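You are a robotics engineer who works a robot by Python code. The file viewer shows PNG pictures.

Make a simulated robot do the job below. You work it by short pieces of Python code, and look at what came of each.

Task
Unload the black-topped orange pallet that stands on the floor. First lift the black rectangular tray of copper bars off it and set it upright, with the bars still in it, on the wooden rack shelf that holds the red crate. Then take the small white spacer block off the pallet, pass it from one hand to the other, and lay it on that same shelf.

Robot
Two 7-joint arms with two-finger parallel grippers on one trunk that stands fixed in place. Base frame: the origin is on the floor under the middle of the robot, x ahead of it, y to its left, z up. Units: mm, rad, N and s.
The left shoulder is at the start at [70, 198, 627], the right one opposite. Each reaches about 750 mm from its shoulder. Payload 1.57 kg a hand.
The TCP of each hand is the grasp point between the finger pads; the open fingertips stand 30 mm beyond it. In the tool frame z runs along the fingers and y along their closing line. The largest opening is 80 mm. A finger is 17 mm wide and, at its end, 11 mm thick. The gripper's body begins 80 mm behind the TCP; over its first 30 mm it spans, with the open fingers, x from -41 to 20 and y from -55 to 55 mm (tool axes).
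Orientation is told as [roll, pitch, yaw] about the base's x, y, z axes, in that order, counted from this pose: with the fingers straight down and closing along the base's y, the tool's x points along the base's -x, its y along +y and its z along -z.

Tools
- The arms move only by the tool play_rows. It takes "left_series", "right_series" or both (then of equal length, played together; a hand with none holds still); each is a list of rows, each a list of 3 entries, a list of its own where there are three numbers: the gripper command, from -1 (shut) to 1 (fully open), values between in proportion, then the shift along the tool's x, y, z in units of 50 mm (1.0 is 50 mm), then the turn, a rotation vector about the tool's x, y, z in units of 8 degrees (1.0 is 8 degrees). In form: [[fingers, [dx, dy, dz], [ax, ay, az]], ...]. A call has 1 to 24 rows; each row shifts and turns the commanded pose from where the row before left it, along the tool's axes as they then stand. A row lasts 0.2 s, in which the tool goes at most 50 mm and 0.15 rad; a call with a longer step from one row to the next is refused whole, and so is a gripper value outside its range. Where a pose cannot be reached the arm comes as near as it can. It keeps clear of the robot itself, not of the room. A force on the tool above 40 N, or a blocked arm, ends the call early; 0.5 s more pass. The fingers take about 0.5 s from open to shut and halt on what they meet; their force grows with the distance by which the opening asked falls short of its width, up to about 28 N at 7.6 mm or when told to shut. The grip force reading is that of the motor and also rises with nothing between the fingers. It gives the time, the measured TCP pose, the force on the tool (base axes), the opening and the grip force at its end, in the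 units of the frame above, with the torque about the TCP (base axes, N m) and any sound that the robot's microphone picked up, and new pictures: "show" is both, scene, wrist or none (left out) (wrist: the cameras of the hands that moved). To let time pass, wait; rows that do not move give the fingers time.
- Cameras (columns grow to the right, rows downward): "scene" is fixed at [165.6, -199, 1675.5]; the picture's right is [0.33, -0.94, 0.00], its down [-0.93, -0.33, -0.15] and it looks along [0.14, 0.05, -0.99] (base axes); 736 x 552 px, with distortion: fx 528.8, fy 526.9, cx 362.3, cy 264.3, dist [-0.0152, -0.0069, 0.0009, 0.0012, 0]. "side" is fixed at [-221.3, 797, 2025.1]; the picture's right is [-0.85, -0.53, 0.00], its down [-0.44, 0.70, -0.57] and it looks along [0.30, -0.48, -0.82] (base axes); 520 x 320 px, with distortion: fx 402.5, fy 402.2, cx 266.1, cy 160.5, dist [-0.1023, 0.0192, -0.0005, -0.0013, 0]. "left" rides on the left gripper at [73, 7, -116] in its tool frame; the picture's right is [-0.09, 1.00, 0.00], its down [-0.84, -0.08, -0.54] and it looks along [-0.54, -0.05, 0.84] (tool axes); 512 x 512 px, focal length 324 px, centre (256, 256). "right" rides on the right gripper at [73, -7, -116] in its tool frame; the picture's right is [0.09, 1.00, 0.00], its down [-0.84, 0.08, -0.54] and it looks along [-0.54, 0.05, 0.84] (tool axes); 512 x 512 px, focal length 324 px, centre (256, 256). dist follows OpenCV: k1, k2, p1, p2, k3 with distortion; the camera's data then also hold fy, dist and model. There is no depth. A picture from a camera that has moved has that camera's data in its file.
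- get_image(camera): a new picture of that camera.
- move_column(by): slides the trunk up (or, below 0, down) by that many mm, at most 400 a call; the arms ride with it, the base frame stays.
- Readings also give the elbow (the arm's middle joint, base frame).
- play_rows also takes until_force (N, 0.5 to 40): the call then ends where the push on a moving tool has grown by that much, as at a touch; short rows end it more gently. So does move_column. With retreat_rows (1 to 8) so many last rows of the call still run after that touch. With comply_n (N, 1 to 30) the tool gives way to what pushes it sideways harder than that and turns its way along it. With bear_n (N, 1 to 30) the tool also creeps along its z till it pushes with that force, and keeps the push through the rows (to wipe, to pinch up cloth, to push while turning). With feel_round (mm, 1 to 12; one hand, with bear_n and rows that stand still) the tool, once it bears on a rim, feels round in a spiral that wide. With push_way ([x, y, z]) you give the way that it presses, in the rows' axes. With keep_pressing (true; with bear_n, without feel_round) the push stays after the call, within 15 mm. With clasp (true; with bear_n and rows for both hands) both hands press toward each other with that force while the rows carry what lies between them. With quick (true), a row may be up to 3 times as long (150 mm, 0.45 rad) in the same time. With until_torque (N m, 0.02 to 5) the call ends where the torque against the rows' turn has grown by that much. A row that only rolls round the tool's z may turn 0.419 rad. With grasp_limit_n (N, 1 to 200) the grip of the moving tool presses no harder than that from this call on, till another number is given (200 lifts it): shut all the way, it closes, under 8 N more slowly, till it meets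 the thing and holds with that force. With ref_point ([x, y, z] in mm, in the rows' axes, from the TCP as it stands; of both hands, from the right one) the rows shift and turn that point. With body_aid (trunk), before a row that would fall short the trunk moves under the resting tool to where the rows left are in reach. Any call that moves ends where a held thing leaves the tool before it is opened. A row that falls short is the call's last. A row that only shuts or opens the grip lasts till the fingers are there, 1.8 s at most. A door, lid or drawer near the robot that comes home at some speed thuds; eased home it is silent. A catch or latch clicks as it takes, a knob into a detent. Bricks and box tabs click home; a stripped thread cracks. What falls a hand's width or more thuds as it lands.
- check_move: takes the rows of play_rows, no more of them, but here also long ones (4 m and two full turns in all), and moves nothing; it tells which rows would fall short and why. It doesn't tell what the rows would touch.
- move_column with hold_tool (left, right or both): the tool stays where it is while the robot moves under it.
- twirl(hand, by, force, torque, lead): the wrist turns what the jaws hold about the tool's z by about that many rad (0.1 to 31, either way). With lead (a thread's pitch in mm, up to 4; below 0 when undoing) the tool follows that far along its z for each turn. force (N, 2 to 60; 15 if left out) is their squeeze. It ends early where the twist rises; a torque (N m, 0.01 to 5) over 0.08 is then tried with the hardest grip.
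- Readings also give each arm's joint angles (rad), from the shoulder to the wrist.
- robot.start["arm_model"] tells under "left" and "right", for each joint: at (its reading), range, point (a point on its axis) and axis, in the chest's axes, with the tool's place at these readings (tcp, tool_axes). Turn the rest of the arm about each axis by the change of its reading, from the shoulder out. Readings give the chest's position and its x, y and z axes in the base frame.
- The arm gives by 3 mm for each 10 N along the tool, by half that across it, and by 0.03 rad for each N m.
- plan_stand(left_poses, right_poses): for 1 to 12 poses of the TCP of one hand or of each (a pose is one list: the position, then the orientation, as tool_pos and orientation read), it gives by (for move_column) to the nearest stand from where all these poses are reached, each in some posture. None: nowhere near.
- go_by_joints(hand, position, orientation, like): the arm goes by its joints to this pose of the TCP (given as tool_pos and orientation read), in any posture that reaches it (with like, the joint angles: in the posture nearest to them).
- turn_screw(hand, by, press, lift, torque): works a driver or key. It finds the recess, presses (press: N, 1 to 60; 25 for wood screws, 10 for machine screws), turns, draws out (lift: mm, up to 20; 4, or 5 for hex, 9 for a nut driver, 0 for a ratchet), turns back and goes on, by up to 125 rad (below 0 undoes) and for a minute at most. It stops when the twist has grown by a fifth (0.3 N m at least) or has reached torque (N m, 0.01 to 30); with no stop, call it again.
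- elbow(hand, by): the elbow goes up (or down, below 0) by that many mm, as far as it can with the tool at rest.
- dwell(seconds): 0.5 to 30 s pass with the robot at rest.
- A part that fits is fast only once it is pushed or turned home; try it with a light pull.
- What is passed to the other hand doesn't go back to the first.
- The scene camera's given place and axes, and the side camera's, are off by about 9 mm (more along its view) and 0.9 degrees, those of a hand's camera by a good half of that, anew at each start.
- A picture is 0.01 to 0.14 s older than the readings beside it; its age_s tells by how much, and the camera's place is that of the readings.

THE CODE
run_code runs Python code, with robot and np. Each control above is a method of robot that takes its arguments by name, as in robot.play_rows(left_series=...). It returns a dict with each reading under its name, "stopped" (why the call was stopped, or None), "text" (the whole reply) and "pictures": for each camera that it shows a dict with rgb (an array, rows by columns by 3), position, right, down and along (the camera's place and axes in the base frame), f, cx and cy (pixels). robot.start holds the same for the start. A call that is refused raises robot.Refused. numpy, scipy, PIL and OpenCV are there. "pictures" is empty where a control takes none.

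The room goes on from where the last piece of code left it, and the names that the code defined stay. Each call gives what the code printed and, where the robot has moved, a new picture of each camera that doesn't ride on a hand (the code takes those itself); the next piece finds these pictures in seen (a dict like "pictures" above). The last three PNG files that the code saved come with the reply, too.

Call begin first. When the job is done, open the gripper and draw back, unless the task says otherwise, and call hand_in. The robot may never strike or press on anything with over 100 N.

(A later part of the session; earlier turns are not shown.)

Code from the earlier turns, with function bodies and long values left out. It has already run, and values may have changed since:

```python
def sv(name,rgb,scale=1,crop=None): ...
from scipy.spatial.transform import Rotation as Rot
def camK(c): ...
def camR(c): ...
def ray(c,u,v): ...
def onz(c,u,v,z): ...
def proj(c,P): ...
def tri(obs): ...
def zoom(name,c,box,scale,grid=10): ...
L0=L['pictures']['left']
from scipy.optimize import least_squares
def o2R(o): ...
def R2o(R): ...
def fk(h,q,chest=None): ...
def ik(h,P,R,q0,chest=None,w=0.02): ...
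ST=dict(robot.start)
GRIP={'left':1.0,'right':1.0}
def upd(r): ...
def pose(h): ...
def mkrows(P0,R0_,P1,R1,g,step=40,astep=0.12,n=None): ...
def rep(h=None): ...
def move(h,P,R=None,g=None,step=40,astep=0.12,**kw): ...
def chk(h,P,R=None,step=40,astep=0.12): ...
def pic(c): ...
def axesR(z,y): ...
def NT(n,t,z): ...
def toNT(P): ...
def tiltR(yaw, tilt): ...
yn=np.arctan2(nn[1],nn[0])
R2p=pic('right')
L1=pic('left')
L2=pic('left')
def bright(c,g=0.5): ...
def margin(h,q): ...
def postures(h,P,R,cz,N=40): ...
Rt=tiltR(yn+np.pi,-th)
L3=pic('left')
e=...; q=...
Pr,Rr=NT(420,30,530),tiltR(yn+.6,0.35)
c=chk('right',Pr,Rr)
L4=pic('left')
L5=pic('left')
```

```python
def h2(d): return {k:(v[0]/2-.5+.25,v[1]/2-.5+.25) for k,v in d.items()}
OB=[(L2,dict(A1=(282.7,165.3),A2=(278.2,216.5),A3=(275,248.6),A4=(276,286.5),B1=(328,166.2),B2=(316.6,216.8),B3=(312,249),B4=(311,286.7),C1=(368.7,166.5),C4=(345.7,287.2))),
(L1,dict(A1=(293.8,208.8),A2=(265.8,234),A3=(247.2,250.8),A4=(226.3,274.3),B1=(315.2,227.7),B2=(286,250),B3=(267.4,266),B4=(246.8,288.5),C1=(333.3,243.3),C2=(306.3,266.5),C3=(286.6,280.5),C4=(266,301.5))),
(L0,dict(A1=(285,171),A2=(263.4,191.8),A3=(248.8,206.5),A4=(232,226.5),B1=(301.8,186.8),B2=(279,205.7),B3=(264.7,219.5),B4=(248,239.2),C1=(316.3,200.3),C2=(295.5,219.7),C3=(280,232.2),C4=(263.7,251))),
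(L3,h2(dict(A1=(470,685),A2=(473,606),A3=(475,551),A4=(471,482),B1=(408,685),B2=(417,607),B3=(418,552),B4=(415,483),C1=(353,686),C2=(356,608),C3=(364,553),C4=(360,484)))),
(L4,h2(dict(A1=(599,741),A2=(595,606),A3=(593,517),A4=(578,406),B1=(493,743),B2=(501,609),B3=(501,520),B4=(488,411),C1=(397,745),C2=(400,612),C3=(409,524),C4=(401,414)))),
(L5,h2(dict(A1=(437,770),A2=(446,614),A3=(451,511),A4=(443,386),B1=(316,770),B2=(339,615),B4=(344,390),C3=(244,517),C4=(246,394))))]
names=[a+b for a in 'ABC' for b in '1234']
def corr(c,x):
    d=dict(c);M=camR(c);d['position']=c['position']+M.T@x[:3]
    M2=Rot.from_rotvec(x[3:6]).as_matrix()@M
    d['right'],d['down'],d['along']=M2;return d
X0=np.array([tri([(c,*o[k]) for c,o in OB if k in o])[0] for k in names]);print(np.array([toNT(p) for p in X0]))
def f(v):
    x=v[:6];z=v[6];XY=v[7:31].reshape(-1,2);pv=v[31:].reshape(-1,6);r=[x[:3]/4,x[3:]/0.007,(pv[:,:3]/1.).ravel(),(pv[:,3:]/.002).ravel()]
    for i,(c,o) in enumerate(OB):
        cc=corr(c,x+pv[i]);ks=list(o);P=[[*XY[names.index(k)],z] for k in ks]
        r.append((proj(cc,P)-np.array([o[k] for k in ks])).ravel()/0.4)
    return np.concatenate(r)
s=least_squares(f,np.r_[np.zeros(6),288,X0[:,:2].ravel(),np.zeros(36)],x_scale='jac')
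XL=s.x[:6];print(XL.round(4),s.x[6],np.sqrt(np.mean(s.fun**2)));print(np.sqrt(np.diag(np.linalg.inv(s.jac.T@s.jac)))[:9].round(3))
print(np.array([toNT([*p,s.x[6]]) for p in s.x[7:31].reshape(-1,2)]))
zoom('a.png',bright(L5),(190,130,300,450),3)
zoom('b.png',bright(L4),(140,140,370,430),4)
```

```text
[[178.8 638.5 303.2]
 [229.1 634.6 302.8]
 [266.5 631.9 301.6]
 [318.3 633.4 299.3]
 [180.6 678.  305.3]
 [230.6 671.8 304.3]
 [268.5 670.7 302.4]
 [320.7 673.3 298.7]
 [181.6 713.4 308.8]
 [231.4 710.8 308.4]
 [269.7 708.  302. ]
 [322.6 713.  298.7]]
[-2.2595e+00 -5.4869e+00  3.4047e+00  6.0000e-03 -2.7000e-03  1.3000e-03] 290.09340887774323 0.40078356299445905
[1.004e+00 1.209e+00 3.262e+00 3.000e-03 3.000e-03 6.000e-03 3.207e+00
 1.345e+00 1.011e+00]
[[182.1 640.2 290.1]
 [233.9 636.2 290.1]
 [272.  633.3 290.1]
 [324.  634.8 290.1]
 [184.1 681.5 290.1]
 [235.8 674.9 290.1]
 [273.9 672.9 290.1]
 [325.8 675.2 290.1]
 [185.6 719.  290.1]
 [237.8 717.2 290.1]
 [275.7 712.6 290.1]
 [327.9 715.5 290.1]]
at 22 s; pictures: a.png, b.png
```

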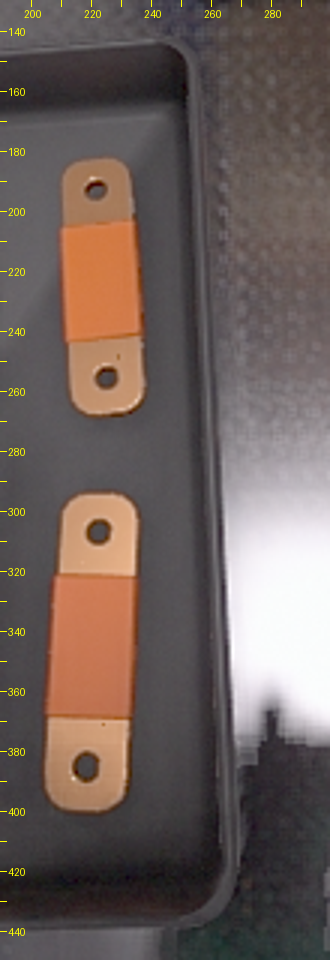

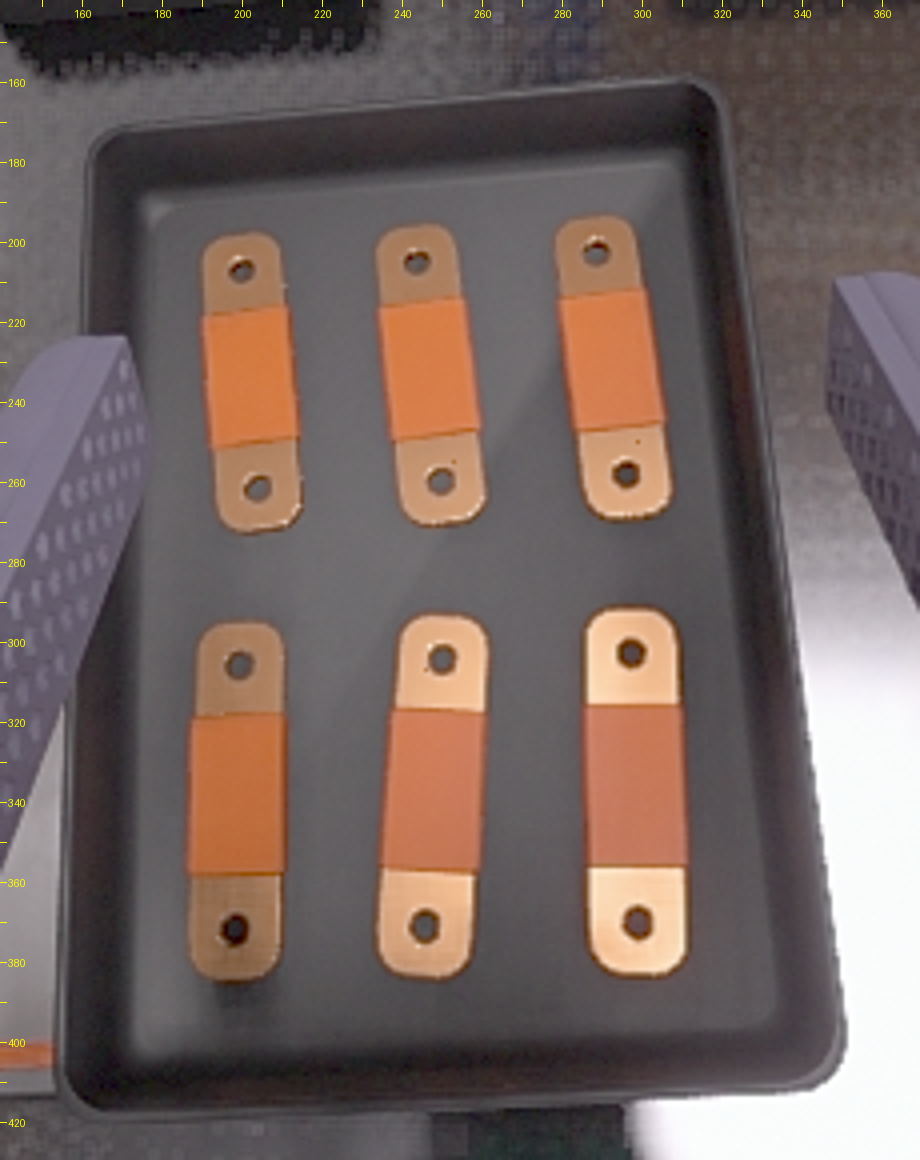

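```python
c2,c1,c4,c5=[corr(c,XL) for c in (L2,L1,L4,L5)]
for z in (308,314,320,326):
    print(z)
    print(' near short',[toNT(onz(c2,*p,z))[:2] for p in[(270,142.8),(390,140)]],[toNT(onz(c4,*p,z))[:2] for p in[(175,418),(330,411.5)]])
    print(' far short',[toNT(onz(c2,*p,z))[:2] for p in[(265,318.3),(360,318)]],[toNT(onz(c4,*p,z))[:2] for p in[(175,170),(300,159.7)]],[toNT(onz(c1,*p,z))[:2] for p in[(210,292.5),(260,324)]])
    print(' near long',[toNT(onz(c2,*p,z))[:2] for p in[(247,160),(252,305)]],[toNT(onz(c4,*p,z))[:2] for p in[(320.5,180),(349.5,390)]],[toNT(onz(c5,*p,z))[:2] for p in[(253.8,165),(266.5,400)]],[toNT(onz(c1,*p,z))[:2] for p in[(284,194.7),(219,263.7)]])
    print(' far long',[toNT(onz(c2,*p,z))[:2] for p in[(412,155),(395,225)]],[toNT(onz(c4,*p,z))[:2] for p in[(161,190),(154,395)]])
# fingertips in the corrected camera, tool frame
P0,R0_=pose('left')
for uv in [(171,224.5),(349,209.5),(178,250),(347,238)]:
    o,r=ray(c5,*uv);o=R0_.T@(o-P0);r=R0_.T@r;print(uv,(o+r*(30-o[2])/r[2]).round(1))
```

```text
308
 near short [array([157.3, 629. ]), array([158. , 728.1])] [array([155.5, 732.5]), array([153.9, 623.4])]
 far short [array([356.8, 622.2]), array([360.1, 733.3])] [array([356.5, 734.2]), array([354.4, 623.3])] [array([355.1, 628.3]), array([358. , 726.9])]
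 near long [array([171. , 609.4]), array([335.5, 607.8])] [array([332.8, 608.1]), array([166.9, 608.2])] [array([336.1, 607. ]), array([174. , 607.9])] [array([171.2, 610. ]), array([304.6, 608.4])]
 far long [array([171. , 749.2]), array([237.8, 748.7])] [array([337.9, 746.5]), array([171.5, 748.2])]
314
 near short [array([155.8, 628.8]), array([156.5, 725.7])] [array([156.5, 730.6]), array([154.9, 624.2])]
 far short [array([350.9, 622.1]), array([354.1, 730.8])] [array([352.6, 732.2]), array([350.6, 624. ])] [array([350.6, 626. ]), array([353.4, 723. ])]
 near long [array([169.1, 609.6]), array([330.1, 608. ])] [array([329.5, 609.2]), array([167.5, 609.3])] [array([332.2, 606.7]), array([174.8, 607.6])] [array([169.7, 608. ]), array([300.9, 606.4])]
 far long [array([169.2, 746.3]), array([234.6, 745.8])] [array([334.4, 744.3]), array([172.1, 745.9])]
320
 near short [array([154.2, 628.6]), array([154.9, 723.3])] [array([157.4, 728.7]), array([155.9, 624.9])]
 far short [array([345., 622.]), array([348.2, 728.2])] [array([348.7, 730.3]), array([346.7, 624.7])] [array([346. , 623.7]), array([348.8, 719.1])]
 near long [array([167.3, 609.8]), array([324.7, 608.2])] [array([326.2, 610.3]), array([168.2, 610.4])] [array([328.4, 606.5]), array([175.5, 607.4])] [array([168.1, 606. ]), array([297.2, 604.4])]
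 far long [array([167.3, 743.4]), array([231.3, 743. ])] [array([331., 742.]), array([172.7, 743.6])]
326
 near short [array([152.7, 628.3]), array([153.4, 720.8])] [array([158.4, 726.8]), array([156.9, 625.6])]
 far short [array([339.1, 621.9]), array([342.2, 725.7])] [array([344.8, 728.3]), array([342.9, 625.5])] [array([341.5, 621.4]), array([344.3, 715.3])]
 near long [array([165.5, 610. ]), array([319.3, 608.4])] [array([322.8, 611.4]), array([168.9, 611.5])] [array([324.5, 606.3]), array([176.3, 607.1])] [array([166.6, 604. ]), array([293.5, 602.4])]
 far long [array([165.5, 740.6]), array([228. , 740.1])] [array([327.5, 739.8]), array([173.2, 741.4])]
(171, 224.5) [  6.8 -41.2  30. ]
(349, 209.5) [ 7.  43.9 30. ]
(178, 250) [ -7.8 -41.1  30. ]
(347, 238) [-8.5 44.  30. ]
at 22 s; pictures: none, as the robot has not moved
```

```python
def hold(h,g,n=3,**kw):
    GRIP[h]=g
    return upd(robot.play_rows(**{h+'_series':[[g,[0,0,0],[0,0,0]]]*n},**kw))
def settle(h,P,R,it=2,tol=0.8):
    for i in range(it):
        P0,R0_=pose(h)
        if np.linalg.norm(P0-P)<tol and Rot.from_matrix(R0_.T@R).magnitude()<0.005: break
        move(h,P,R)
Pa=NT(241.5,609,350)
move('left',Pa,Rt,g=-0.62,step=20);rep('left');print(toNT(pose('left')[0]))
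settle('left',Pa,Rt,1);rep('left');print(toNT(pose('left')[0]))
L6=pic('left');sv('l6.png',bright(L6,.6)['rgb'],2)
```

```text
left pos [595.8, 267.3, 350.1] ori [0.007, 0.871, 2.365] F [0.2, -0.5, 0.3] M [0.0, 0.0, 0.01] w 14.7 gf 0.2 
   q [1.304, 1.131, -1.306, 1.196, -1.0, 0.951, -0.963] elb [199.8, 410.4, 457.4] chest [-0.2, -0.8, 484.6] stopped None
[239.2 607.6 350.1]
left pos [600.6, 266.8, 348.0] ori [-0.006, 0.874, 2.366] F [0.0, -1.0, 0.5] M [-0.01, -0.02, 0.0] w 14.7 gf 0.1 
   q [1.304, 1.126, -1.307, 1.196, -1.009, 0.935, -0.958] elb [200.0, 411.1, 459.3] chest [-0.2, -0.9, 484.6] stopped None
[243.  610.6 348. ]
at 23 s; pictures: scene, side, l6.png
```

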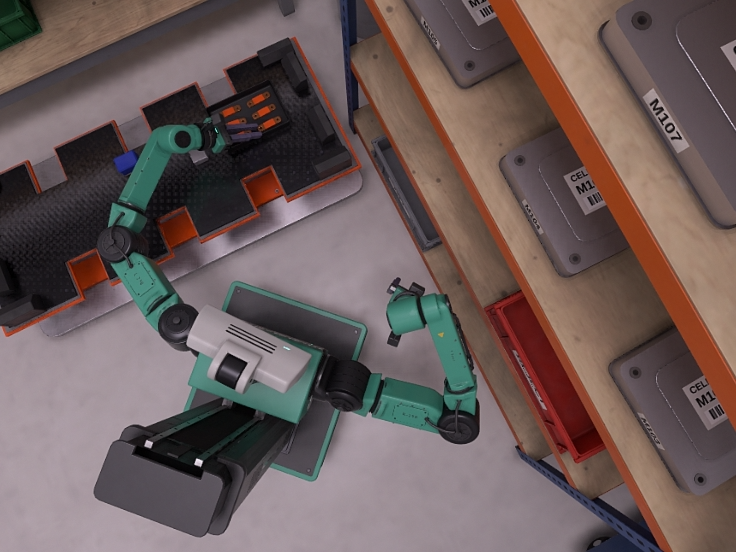

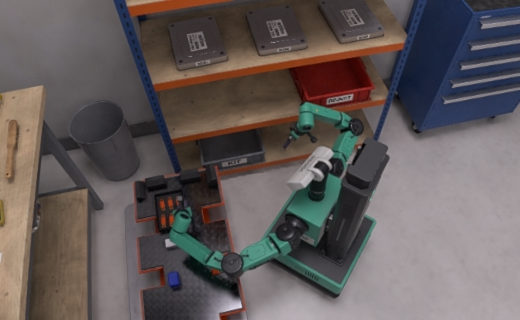

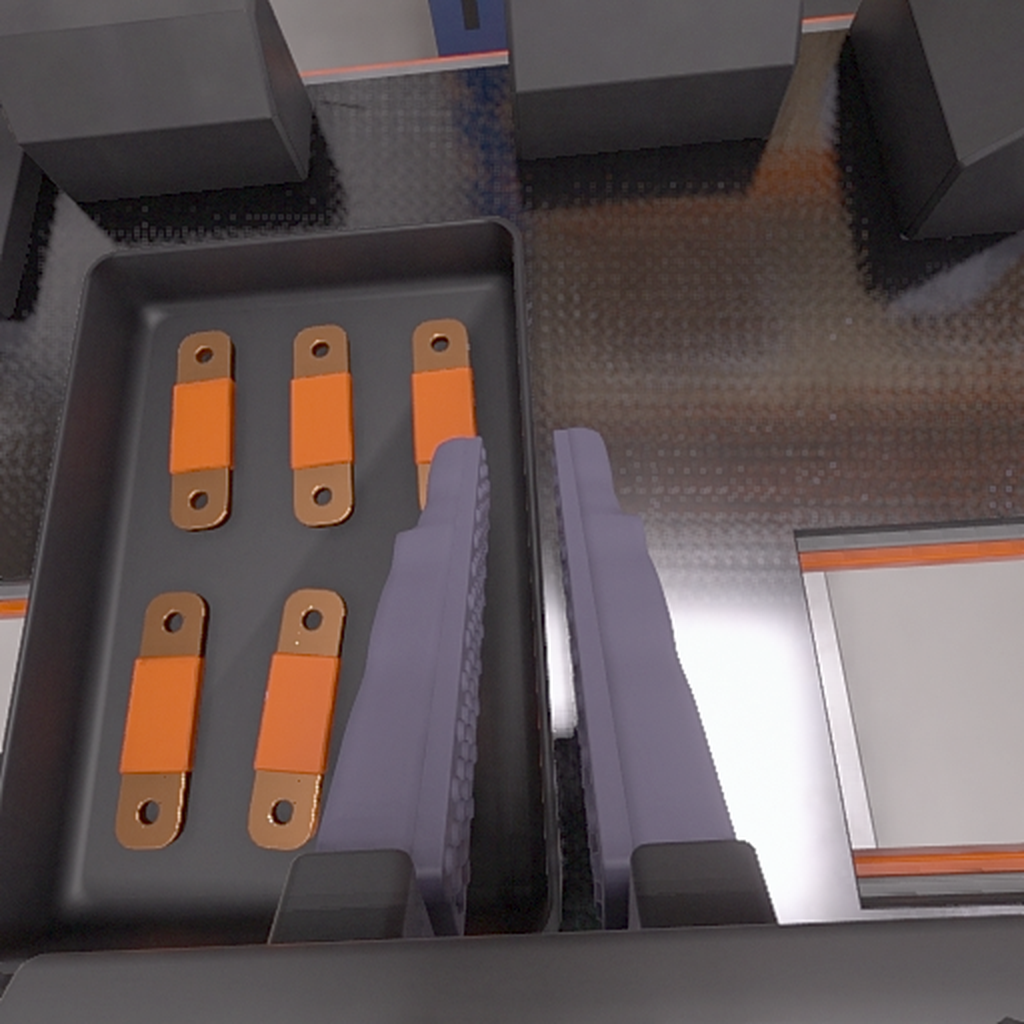

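```python
move('left',NT(241.5,608.5,324),Rt,step=4,until_force=4);rep('left');print(toNT(pose('left')[0]))
L7=pic('left');sv('l7.png',bright(L7,.6)['rgb'],2)
```

```text
left pos [598.0, 266.6, 324.2] ori [-0.006, 0.874, 2.366] F [-0.3, 0.8, 0.1] M [0.02, 0.01, 0.01] w 14.7 gf 0.1 
   q [1.241, 1.131, -1.306, 1.204, -0.984, 0.885, -1.002] elb [196.6, 410.5, 453.4] chest [-0.2, -0.8, 484.6] stopped None
[241.2 608.7 324.2]
at 25 s; pictures: scene, side, l7.png
```

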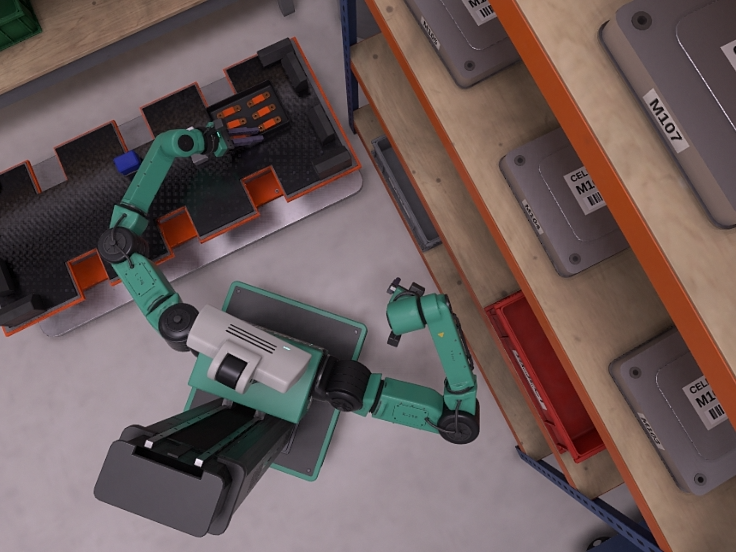

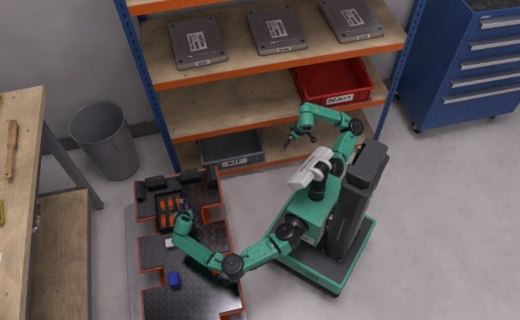

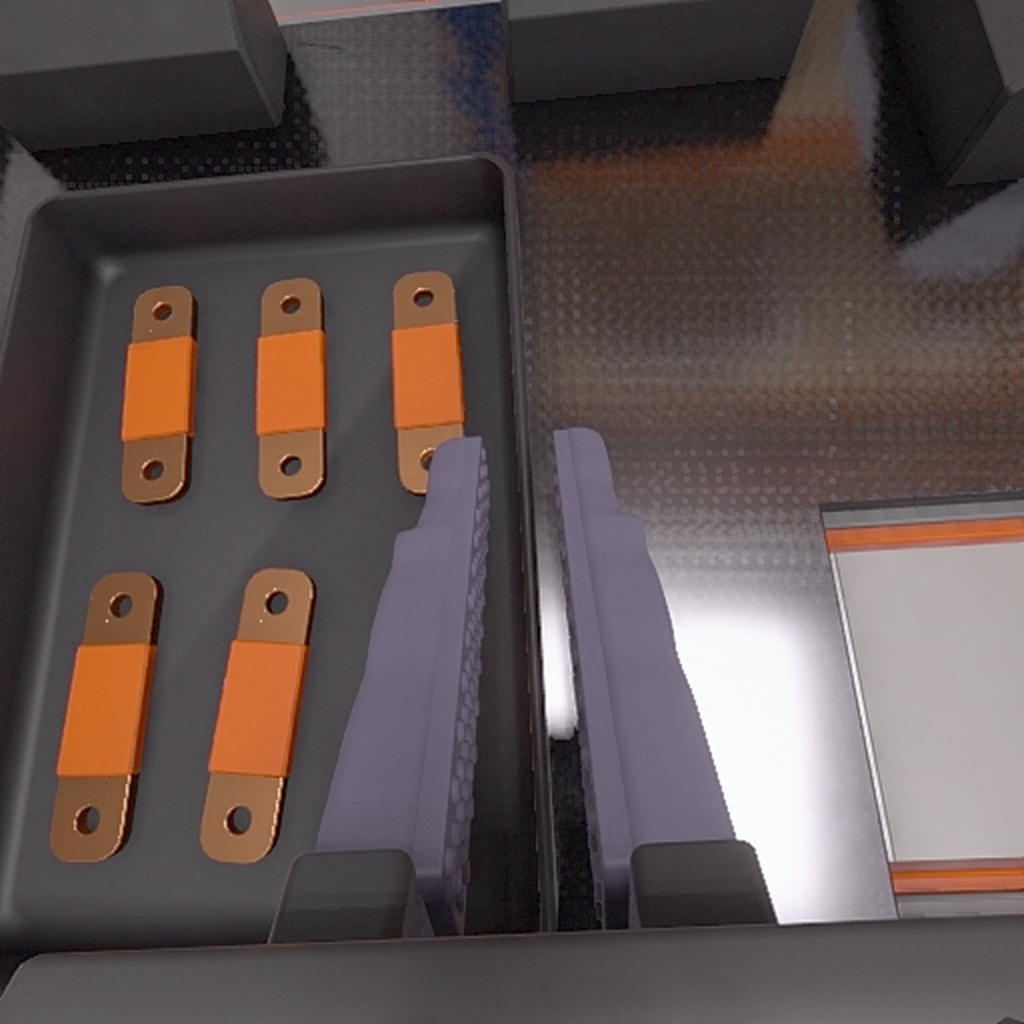

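```python
r=move('left',NT(241.5,608.5,303),Rt,step=1.0,until_force=2.5);print(r['text']);print(toNT(pose('left')[0]))
L8=pic('left');sv('l8.png',bright(L8,.6)['rgb'],2)
```

```text
STOP stopped in row 20 (left hand): the force on the tool changed by as much as was asked; the commanded pose now lies on the row's line, as far along as the tool got
t: 29.6
left_tool_pos: [598.7, 267.4, 307.2]
left_orientation: [0.008, 0.872, 2.376]
left_ft_force: [-0.5, 0.2, -0.4]
left_moment: [0.02, 0.01, -0.03]
left_width: 14.7
left_grasp_force: 0.0
left_joint angles: [1.204, 1.119, -1.304, 1.189, -0.969, 0.867, -1.03]
left_elbow: [196.5, 409.4, 447.0]
right_tool_pos: [320.2, -273.9, 439.6]
right_orientation: [0.002, -0.353, -0.179]
right_ft_force: [-0.1, 1.2, 0.1]
right_moment: [-0.01, 0.0, 0.0]
right_width: 79.9
right_grasp_force: 0.1
right_joint angles: [2.578, 1.618, -1.901, 2.229, -1.438, 1.88, -2.347]
right_elbow: [85.0, -448.6, 492.6]
left joints allow a turn about the tool's z of: [1.92, -4.189]
trunk travel left (down, up): [-59.0, 881.0]
chest position: [-0.2, -0.9, 484.6]
chest axes: [[1.0, 0.0, -0.002], [0.0, 1.0, -0.0001], [0.002, 0.0001, 1.0]]
stopped in row 20 (left hand): the force on the tool changed by as much as was asked; the commanded pose now lies on the row's line, as far along as the tool got
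[241.2 609.7 307.2]
at 30 s; pictures: scene, side, l8.png
```

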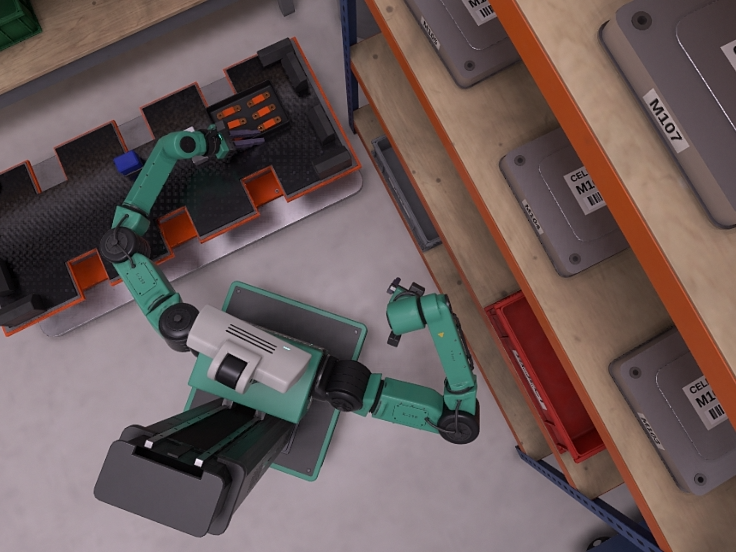

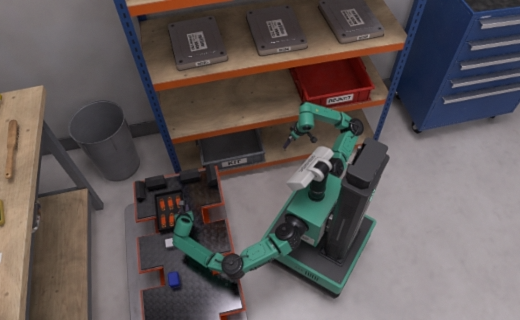

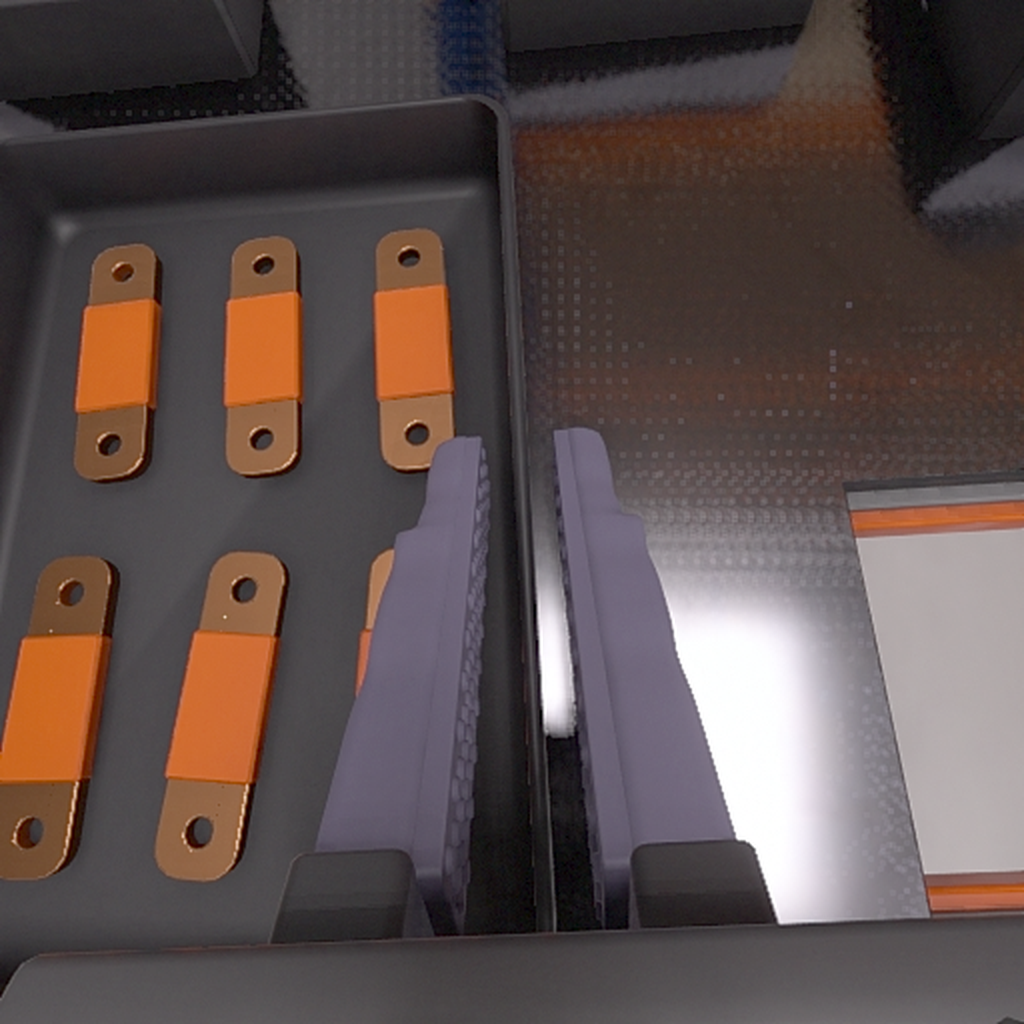

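```python
move('left',NT(241.5,608.8,309),Rt,step=2);print(toNT(pose('left')[0]))
r=hold('left',-0.62,5);rep('left');F0=np.array(ST['left_ft_force']);M0=np.array(ST['left_moment'])
GRIP['left']=-1
r=upd(robot.play_rows(left_series=[[g,[0,0,0],[0,0,0]] for g in (-0.72,-0.8,-0.88,-0.95,-1,-1,-1,-1,-1)]));rep('left');print(toNT(pose('left')[0]))
L9=pic('left');sv('l9.png',bright(L9,.6)['rgb'],2)
```

```text
[239.  607.4 309.5]
left pos [595.5, 266.9, 309.5] ori [-0.002, 0.873, 2.358] F [-0.1, -0.5, 0.3] M [0.01, 0.01, 0.02] w 14.7 gf 0.1 
   q [1.199, 1.127, -1.3, 1.201, -0.967, 0.866, -1.038] elb [193.9, 411.8, 444.3] chest [-0.2, -0.8, 484.6] stopped None
left pos [597.2, 267.4, 309.9] ori [0.001, 0.872, 2.361] F [1.1, -0.6, -0.4] M [0.0, 0.04, -0.1] w 2.6 gf 28.1 
   q [1.201, 1.124, -1.299, 1.197, -0.965, 0.869, -1.038] elb [195.8, 410.1, 444.3] chest [-0.2, -0.8, 484.6] stopped None
[240.1 608.7 309.9]
at 34 s; pictures: scene, side, l9.png
```

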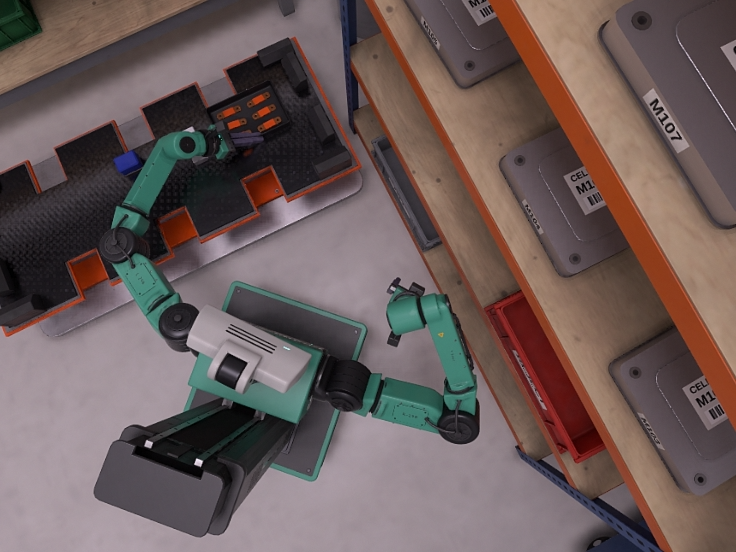

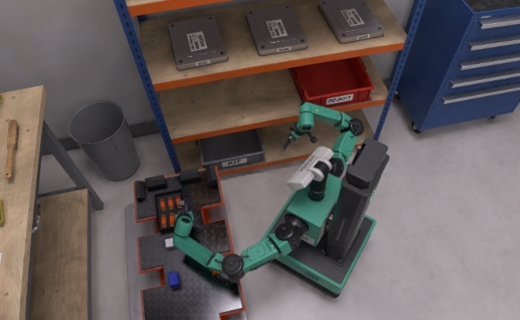

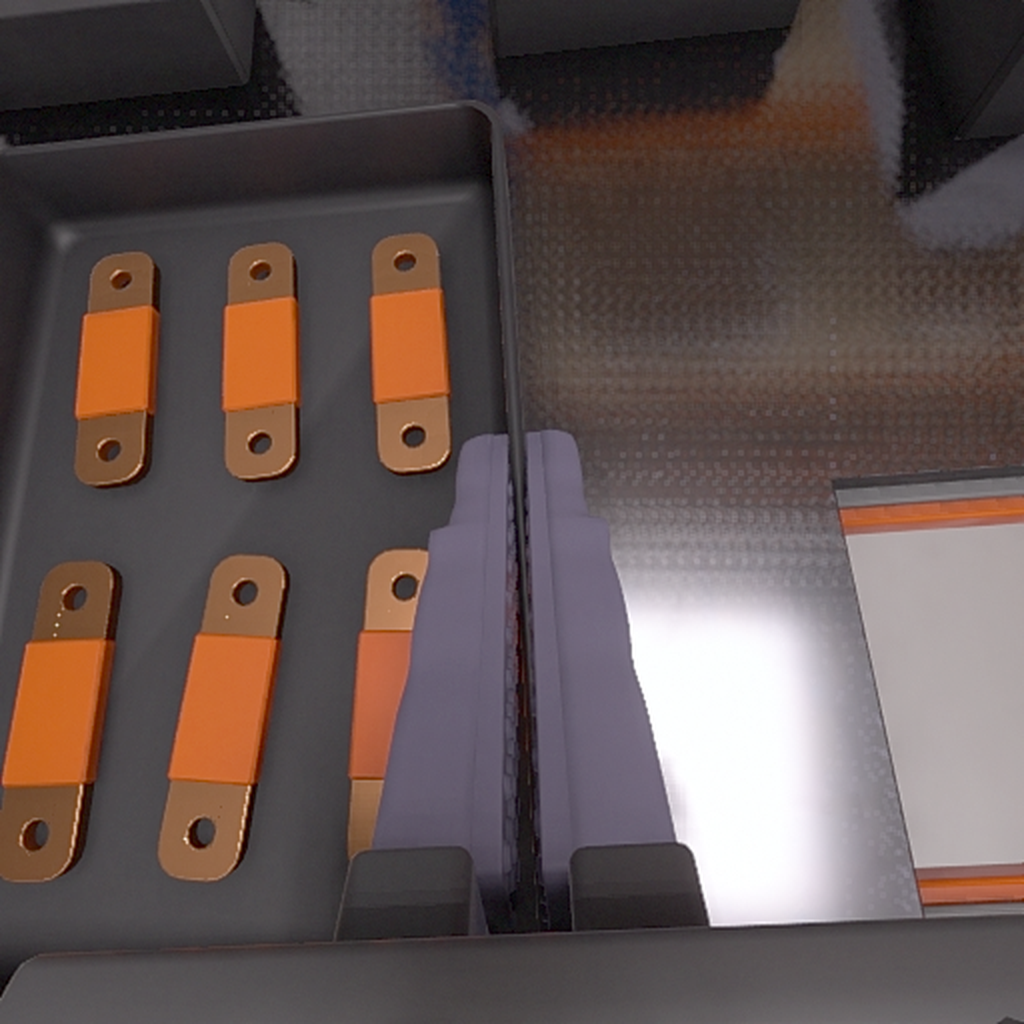

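```python
Pgrasp,Rgrasp=pose('left')
move('left',Pgrasp+[0,0,22],Rt,step=3)
r=hold('left',-1,4);rep('left');print(toNT(pose('left')[0]),'M nt',toNT(np.array(ST['left_moment'])*1000))
L10=pic('left');sv('l10.png',bright(L10,.6)['rgb'],2)
```

```text
left pos [596.9, 267.1, 332.1] ori [-0.003, 0.87, 2.366] F [-0.9, -0.1, -3.6] M [-0.1, 0.22, 0.0] w 2.6 gf 28.0 
   q [1.253, 1.136, -1.295, 1.215, -1.005, 0.902, -0.974] elb [197.5, 415.0, 452.4] chest [0.1, -0.7, 484.6] stopped None
[240.1 608.3 332.1] M nt [-225.3   87.4    0. ]
at 37 s; pictures: scene, side, l10.png
```

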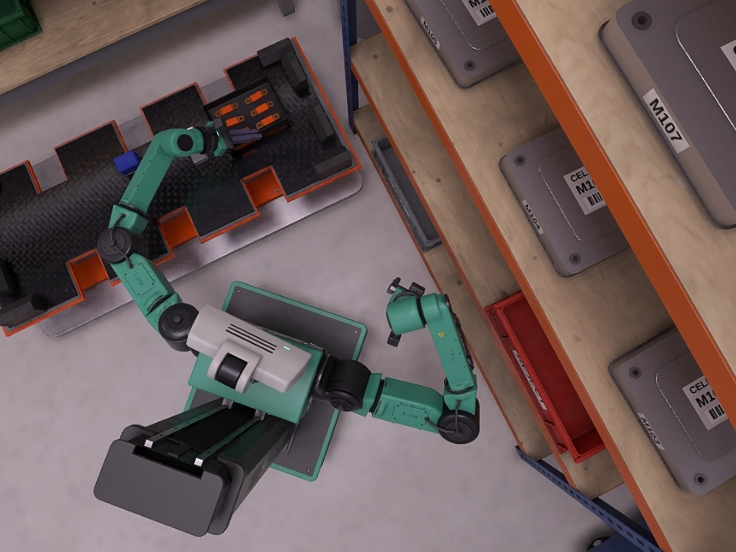

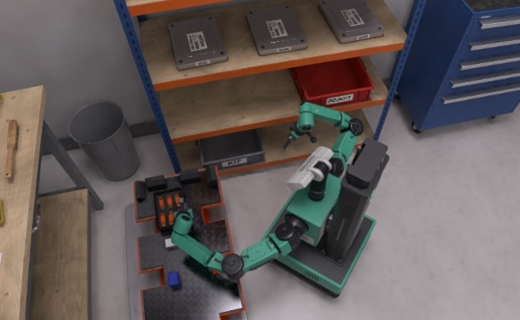

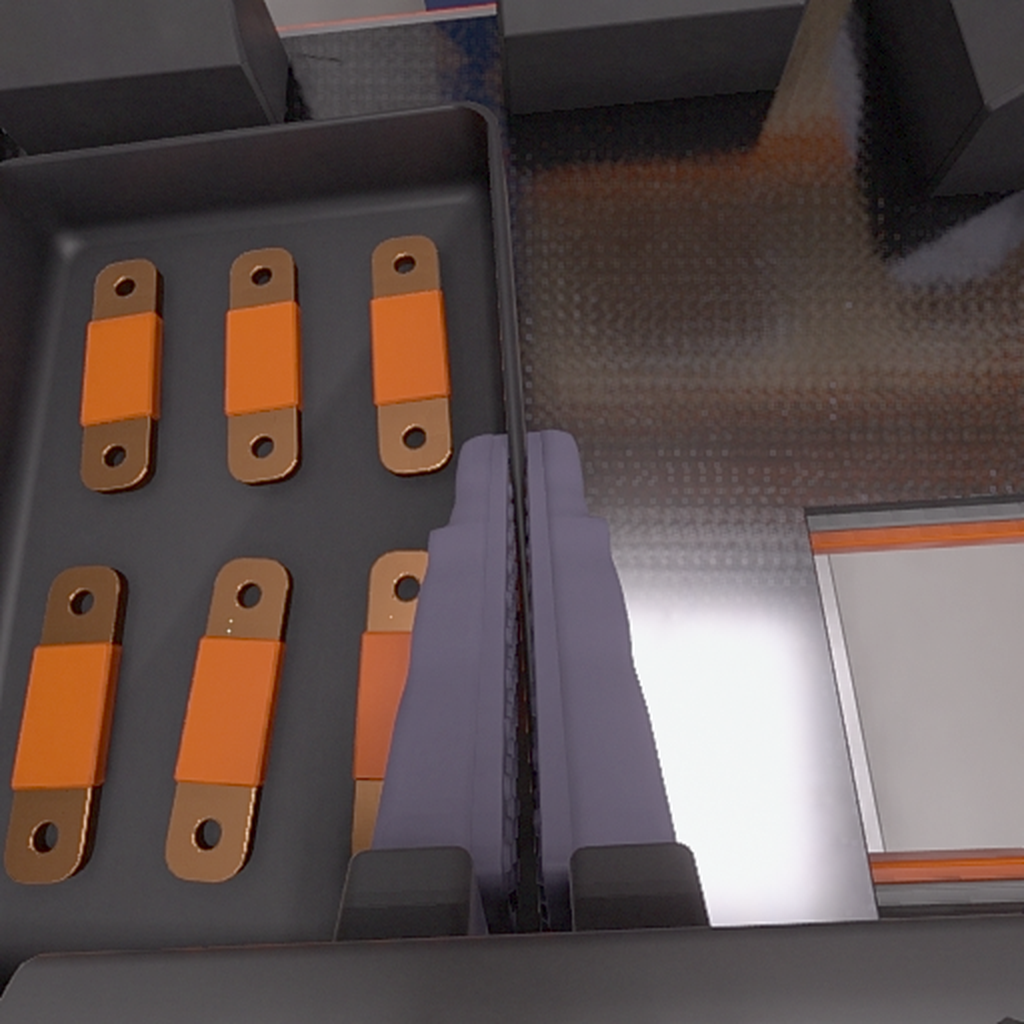

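```python
move('left',NT(240,608,390),Rt,step=10)
upd(robot.move_column(by=150));rep('left');print(toNT(pose('left')[0]))
P1=NT(390,300,545);c=chk('left',P1,Rt,step=15);print(c)
if c.startswith('every'):
    move('left',P1,Rt,step=15);rep('left');print(toNT(pose('left')[0]))
    for n in (575,585,595,605): print(n,chk('left',NT(n,300,505),Rt,step=15))
L11=pic('left');sv('l11.png',bright(L11,.7)['rgb'],2)
R3=pic('right');sv('r3.png',bright(R3,.7)['rgb'],2)
```

```text
left pos [598.3, 267.2, 538.8] ori [-0.003, 0.87, 2.368] F [-0.2, -0.4, -4.1] M [-0.13, 0.22, -0.01] w 2.6 gf 28.2 
   q [1.374, 1.124, -1.26, 1.192, -1.07, 1.031, -0.878] elb [200.7, 412.6, 618.7] chest [2.2, 0.5, 637.2] stopped None
[241.  609.3 538.8]
every row is in reach
left pos [487.7, -58.0, 547.6] ori [-0.001, 0.879, 2.364] F [-0.2, -0.1, -3.3] M [-0.17, 0.24, -0.02] w 2.6 gf 27.8 
   q [1.649, 0.649, -1.436, 1.81, -1.847, 0.929, 0.492] elb [285.4, 328.8, 656.1] chest [0.8, 0.0, 634.0] stopped None
[389.3 299.5 547.6]
575 every row is in reach
585 every row is in reach
595 every row is in reach
605 left hand would fall short: row 15 (row 15: joint 2 at its end (1 is at the shoulder); short by 8.0 mm and 0.0 rad; another posture of the arm reaches the last pose; with body_aid the robot looks for a place from which the rows are in reach)
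at 46 s; pictures: scene, side, l11.png, r3.png
```

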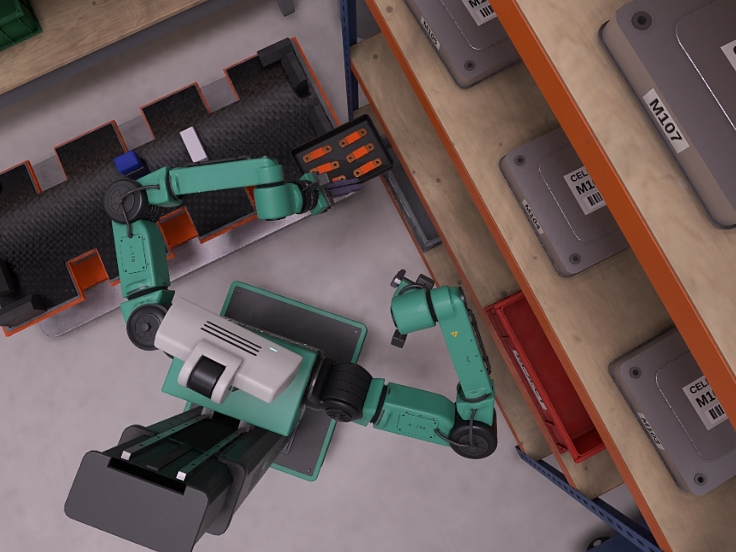

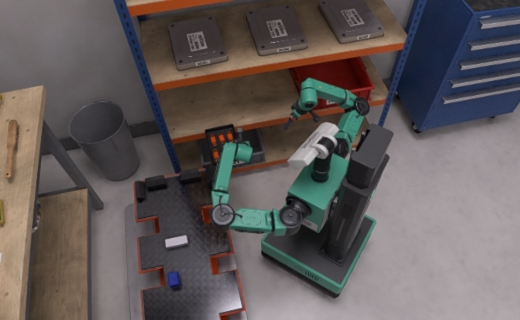

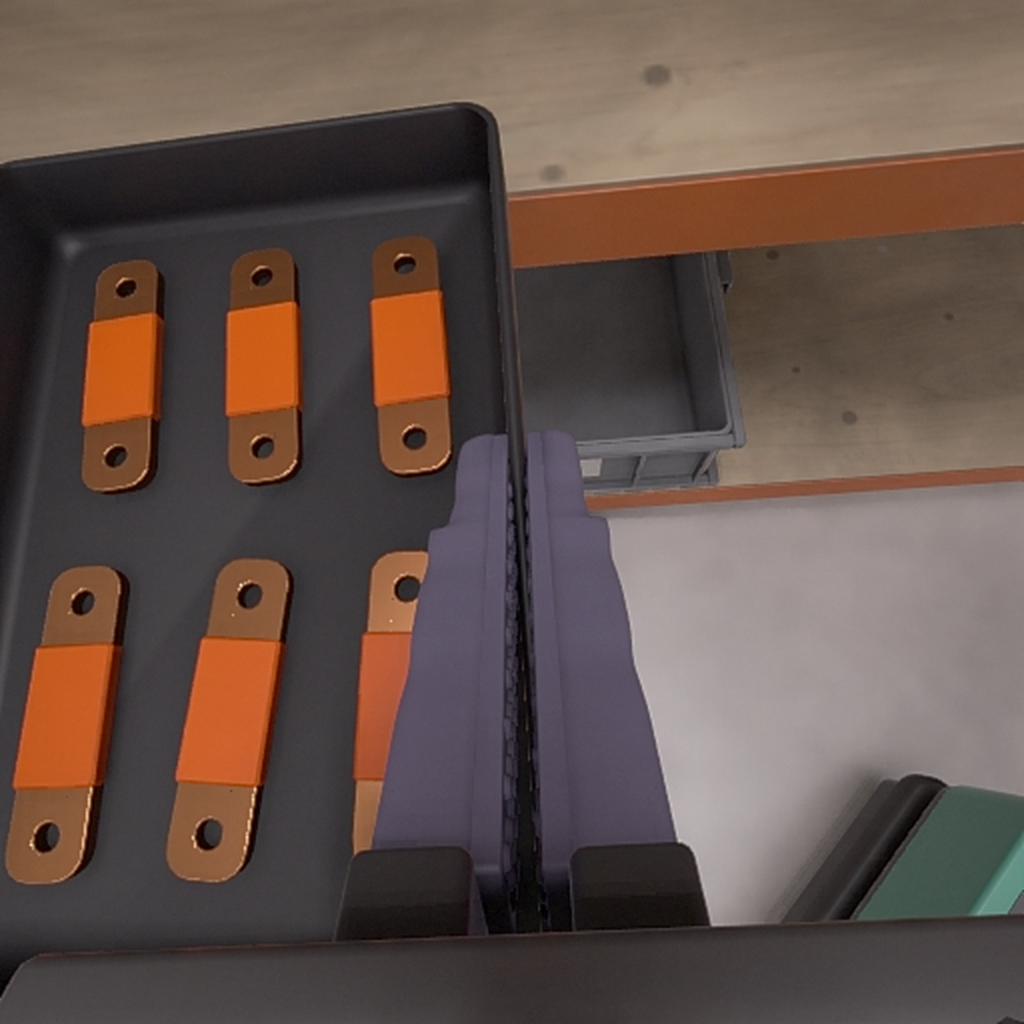

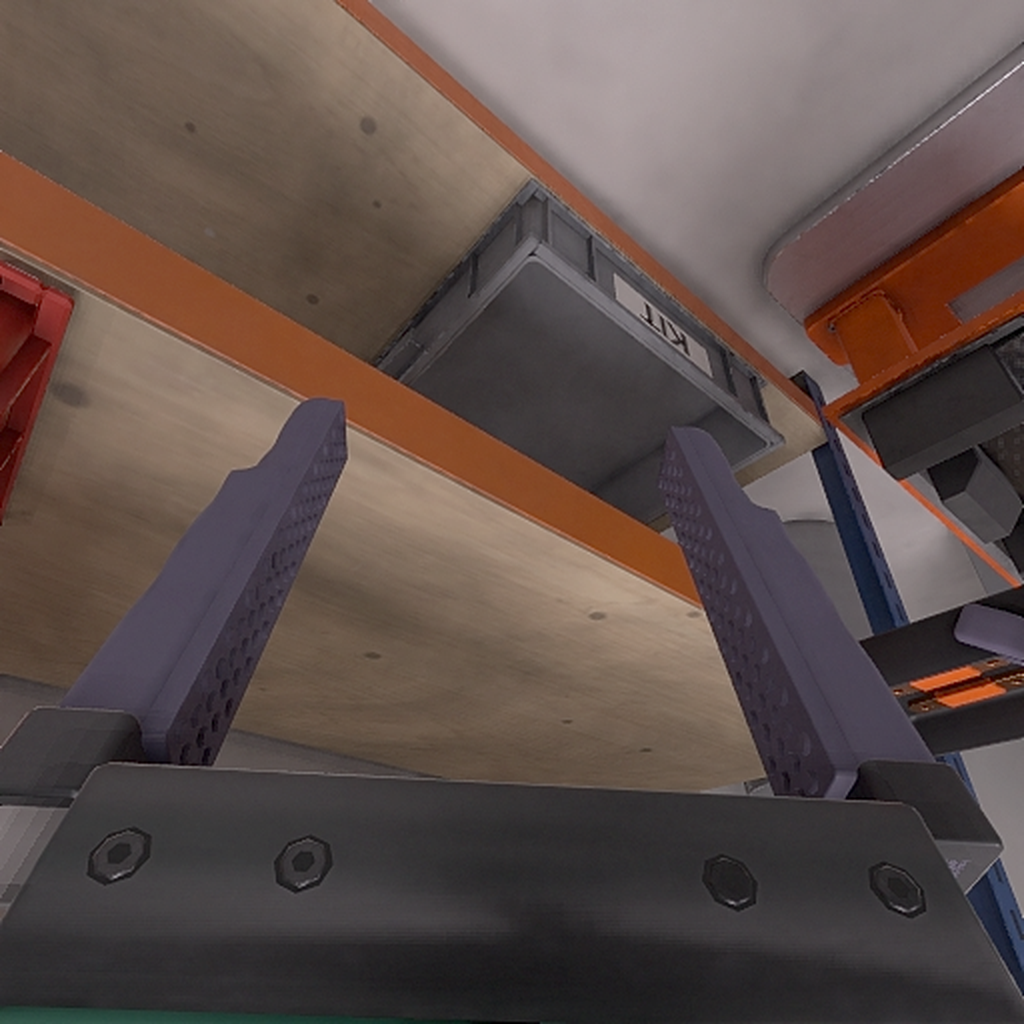

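```python
c11=corr(L11,XL)
print(toNT(onz(c11,328,37.3,468)),toNT(onz(c11,276.5,86.5,468)),[toNT(onz(c11,*p,468)) for p in [(260,96),(511,72)]])
P,e=tri([(c11,328,37.3),(R3,298.5,308),(R2p,320.7,278)]);print(toNT(P),e)
move('left',NT(590,295,535),Rt,step=10,until_force=None) if False else move('left',NT(590,295,535),Rt,step=10)
rep('left');print(toNT(pose('left')[0]))
L12=pic('left');sv('l12.png',bright(L12,.7)['rgb'],2)
R4=pic('right');sv('r4.png',bright(R4,.7)['rgb'],2)
```

```text
[600.9 233.3 468. ] [556.1 279.5 468. ] [array([548.5, 293.1, 468. ]), array([546.9, 102.4, 468. ])]
[595.3 234.8 470.5] [1.7, 0.3, 1.4]
left pos [629.2, -201.8, 534.5] ori [0.005, 0.873, 2.371] F [-0.3, -0.4, -4.1] M [-0.14, 0.24, 0.0] w 2.6 gf 27.7 
   q [1.571, -0.251, -1.319, 0.419, -1.676, 0.801, -0.161] elb [306.6, 107.4, 640.7] chest [2.6, -1.0, 635.0] stopped None
[591.  295.5 534.5]
at 52 s; pictures: scene, side, l12.png, r4.png
```

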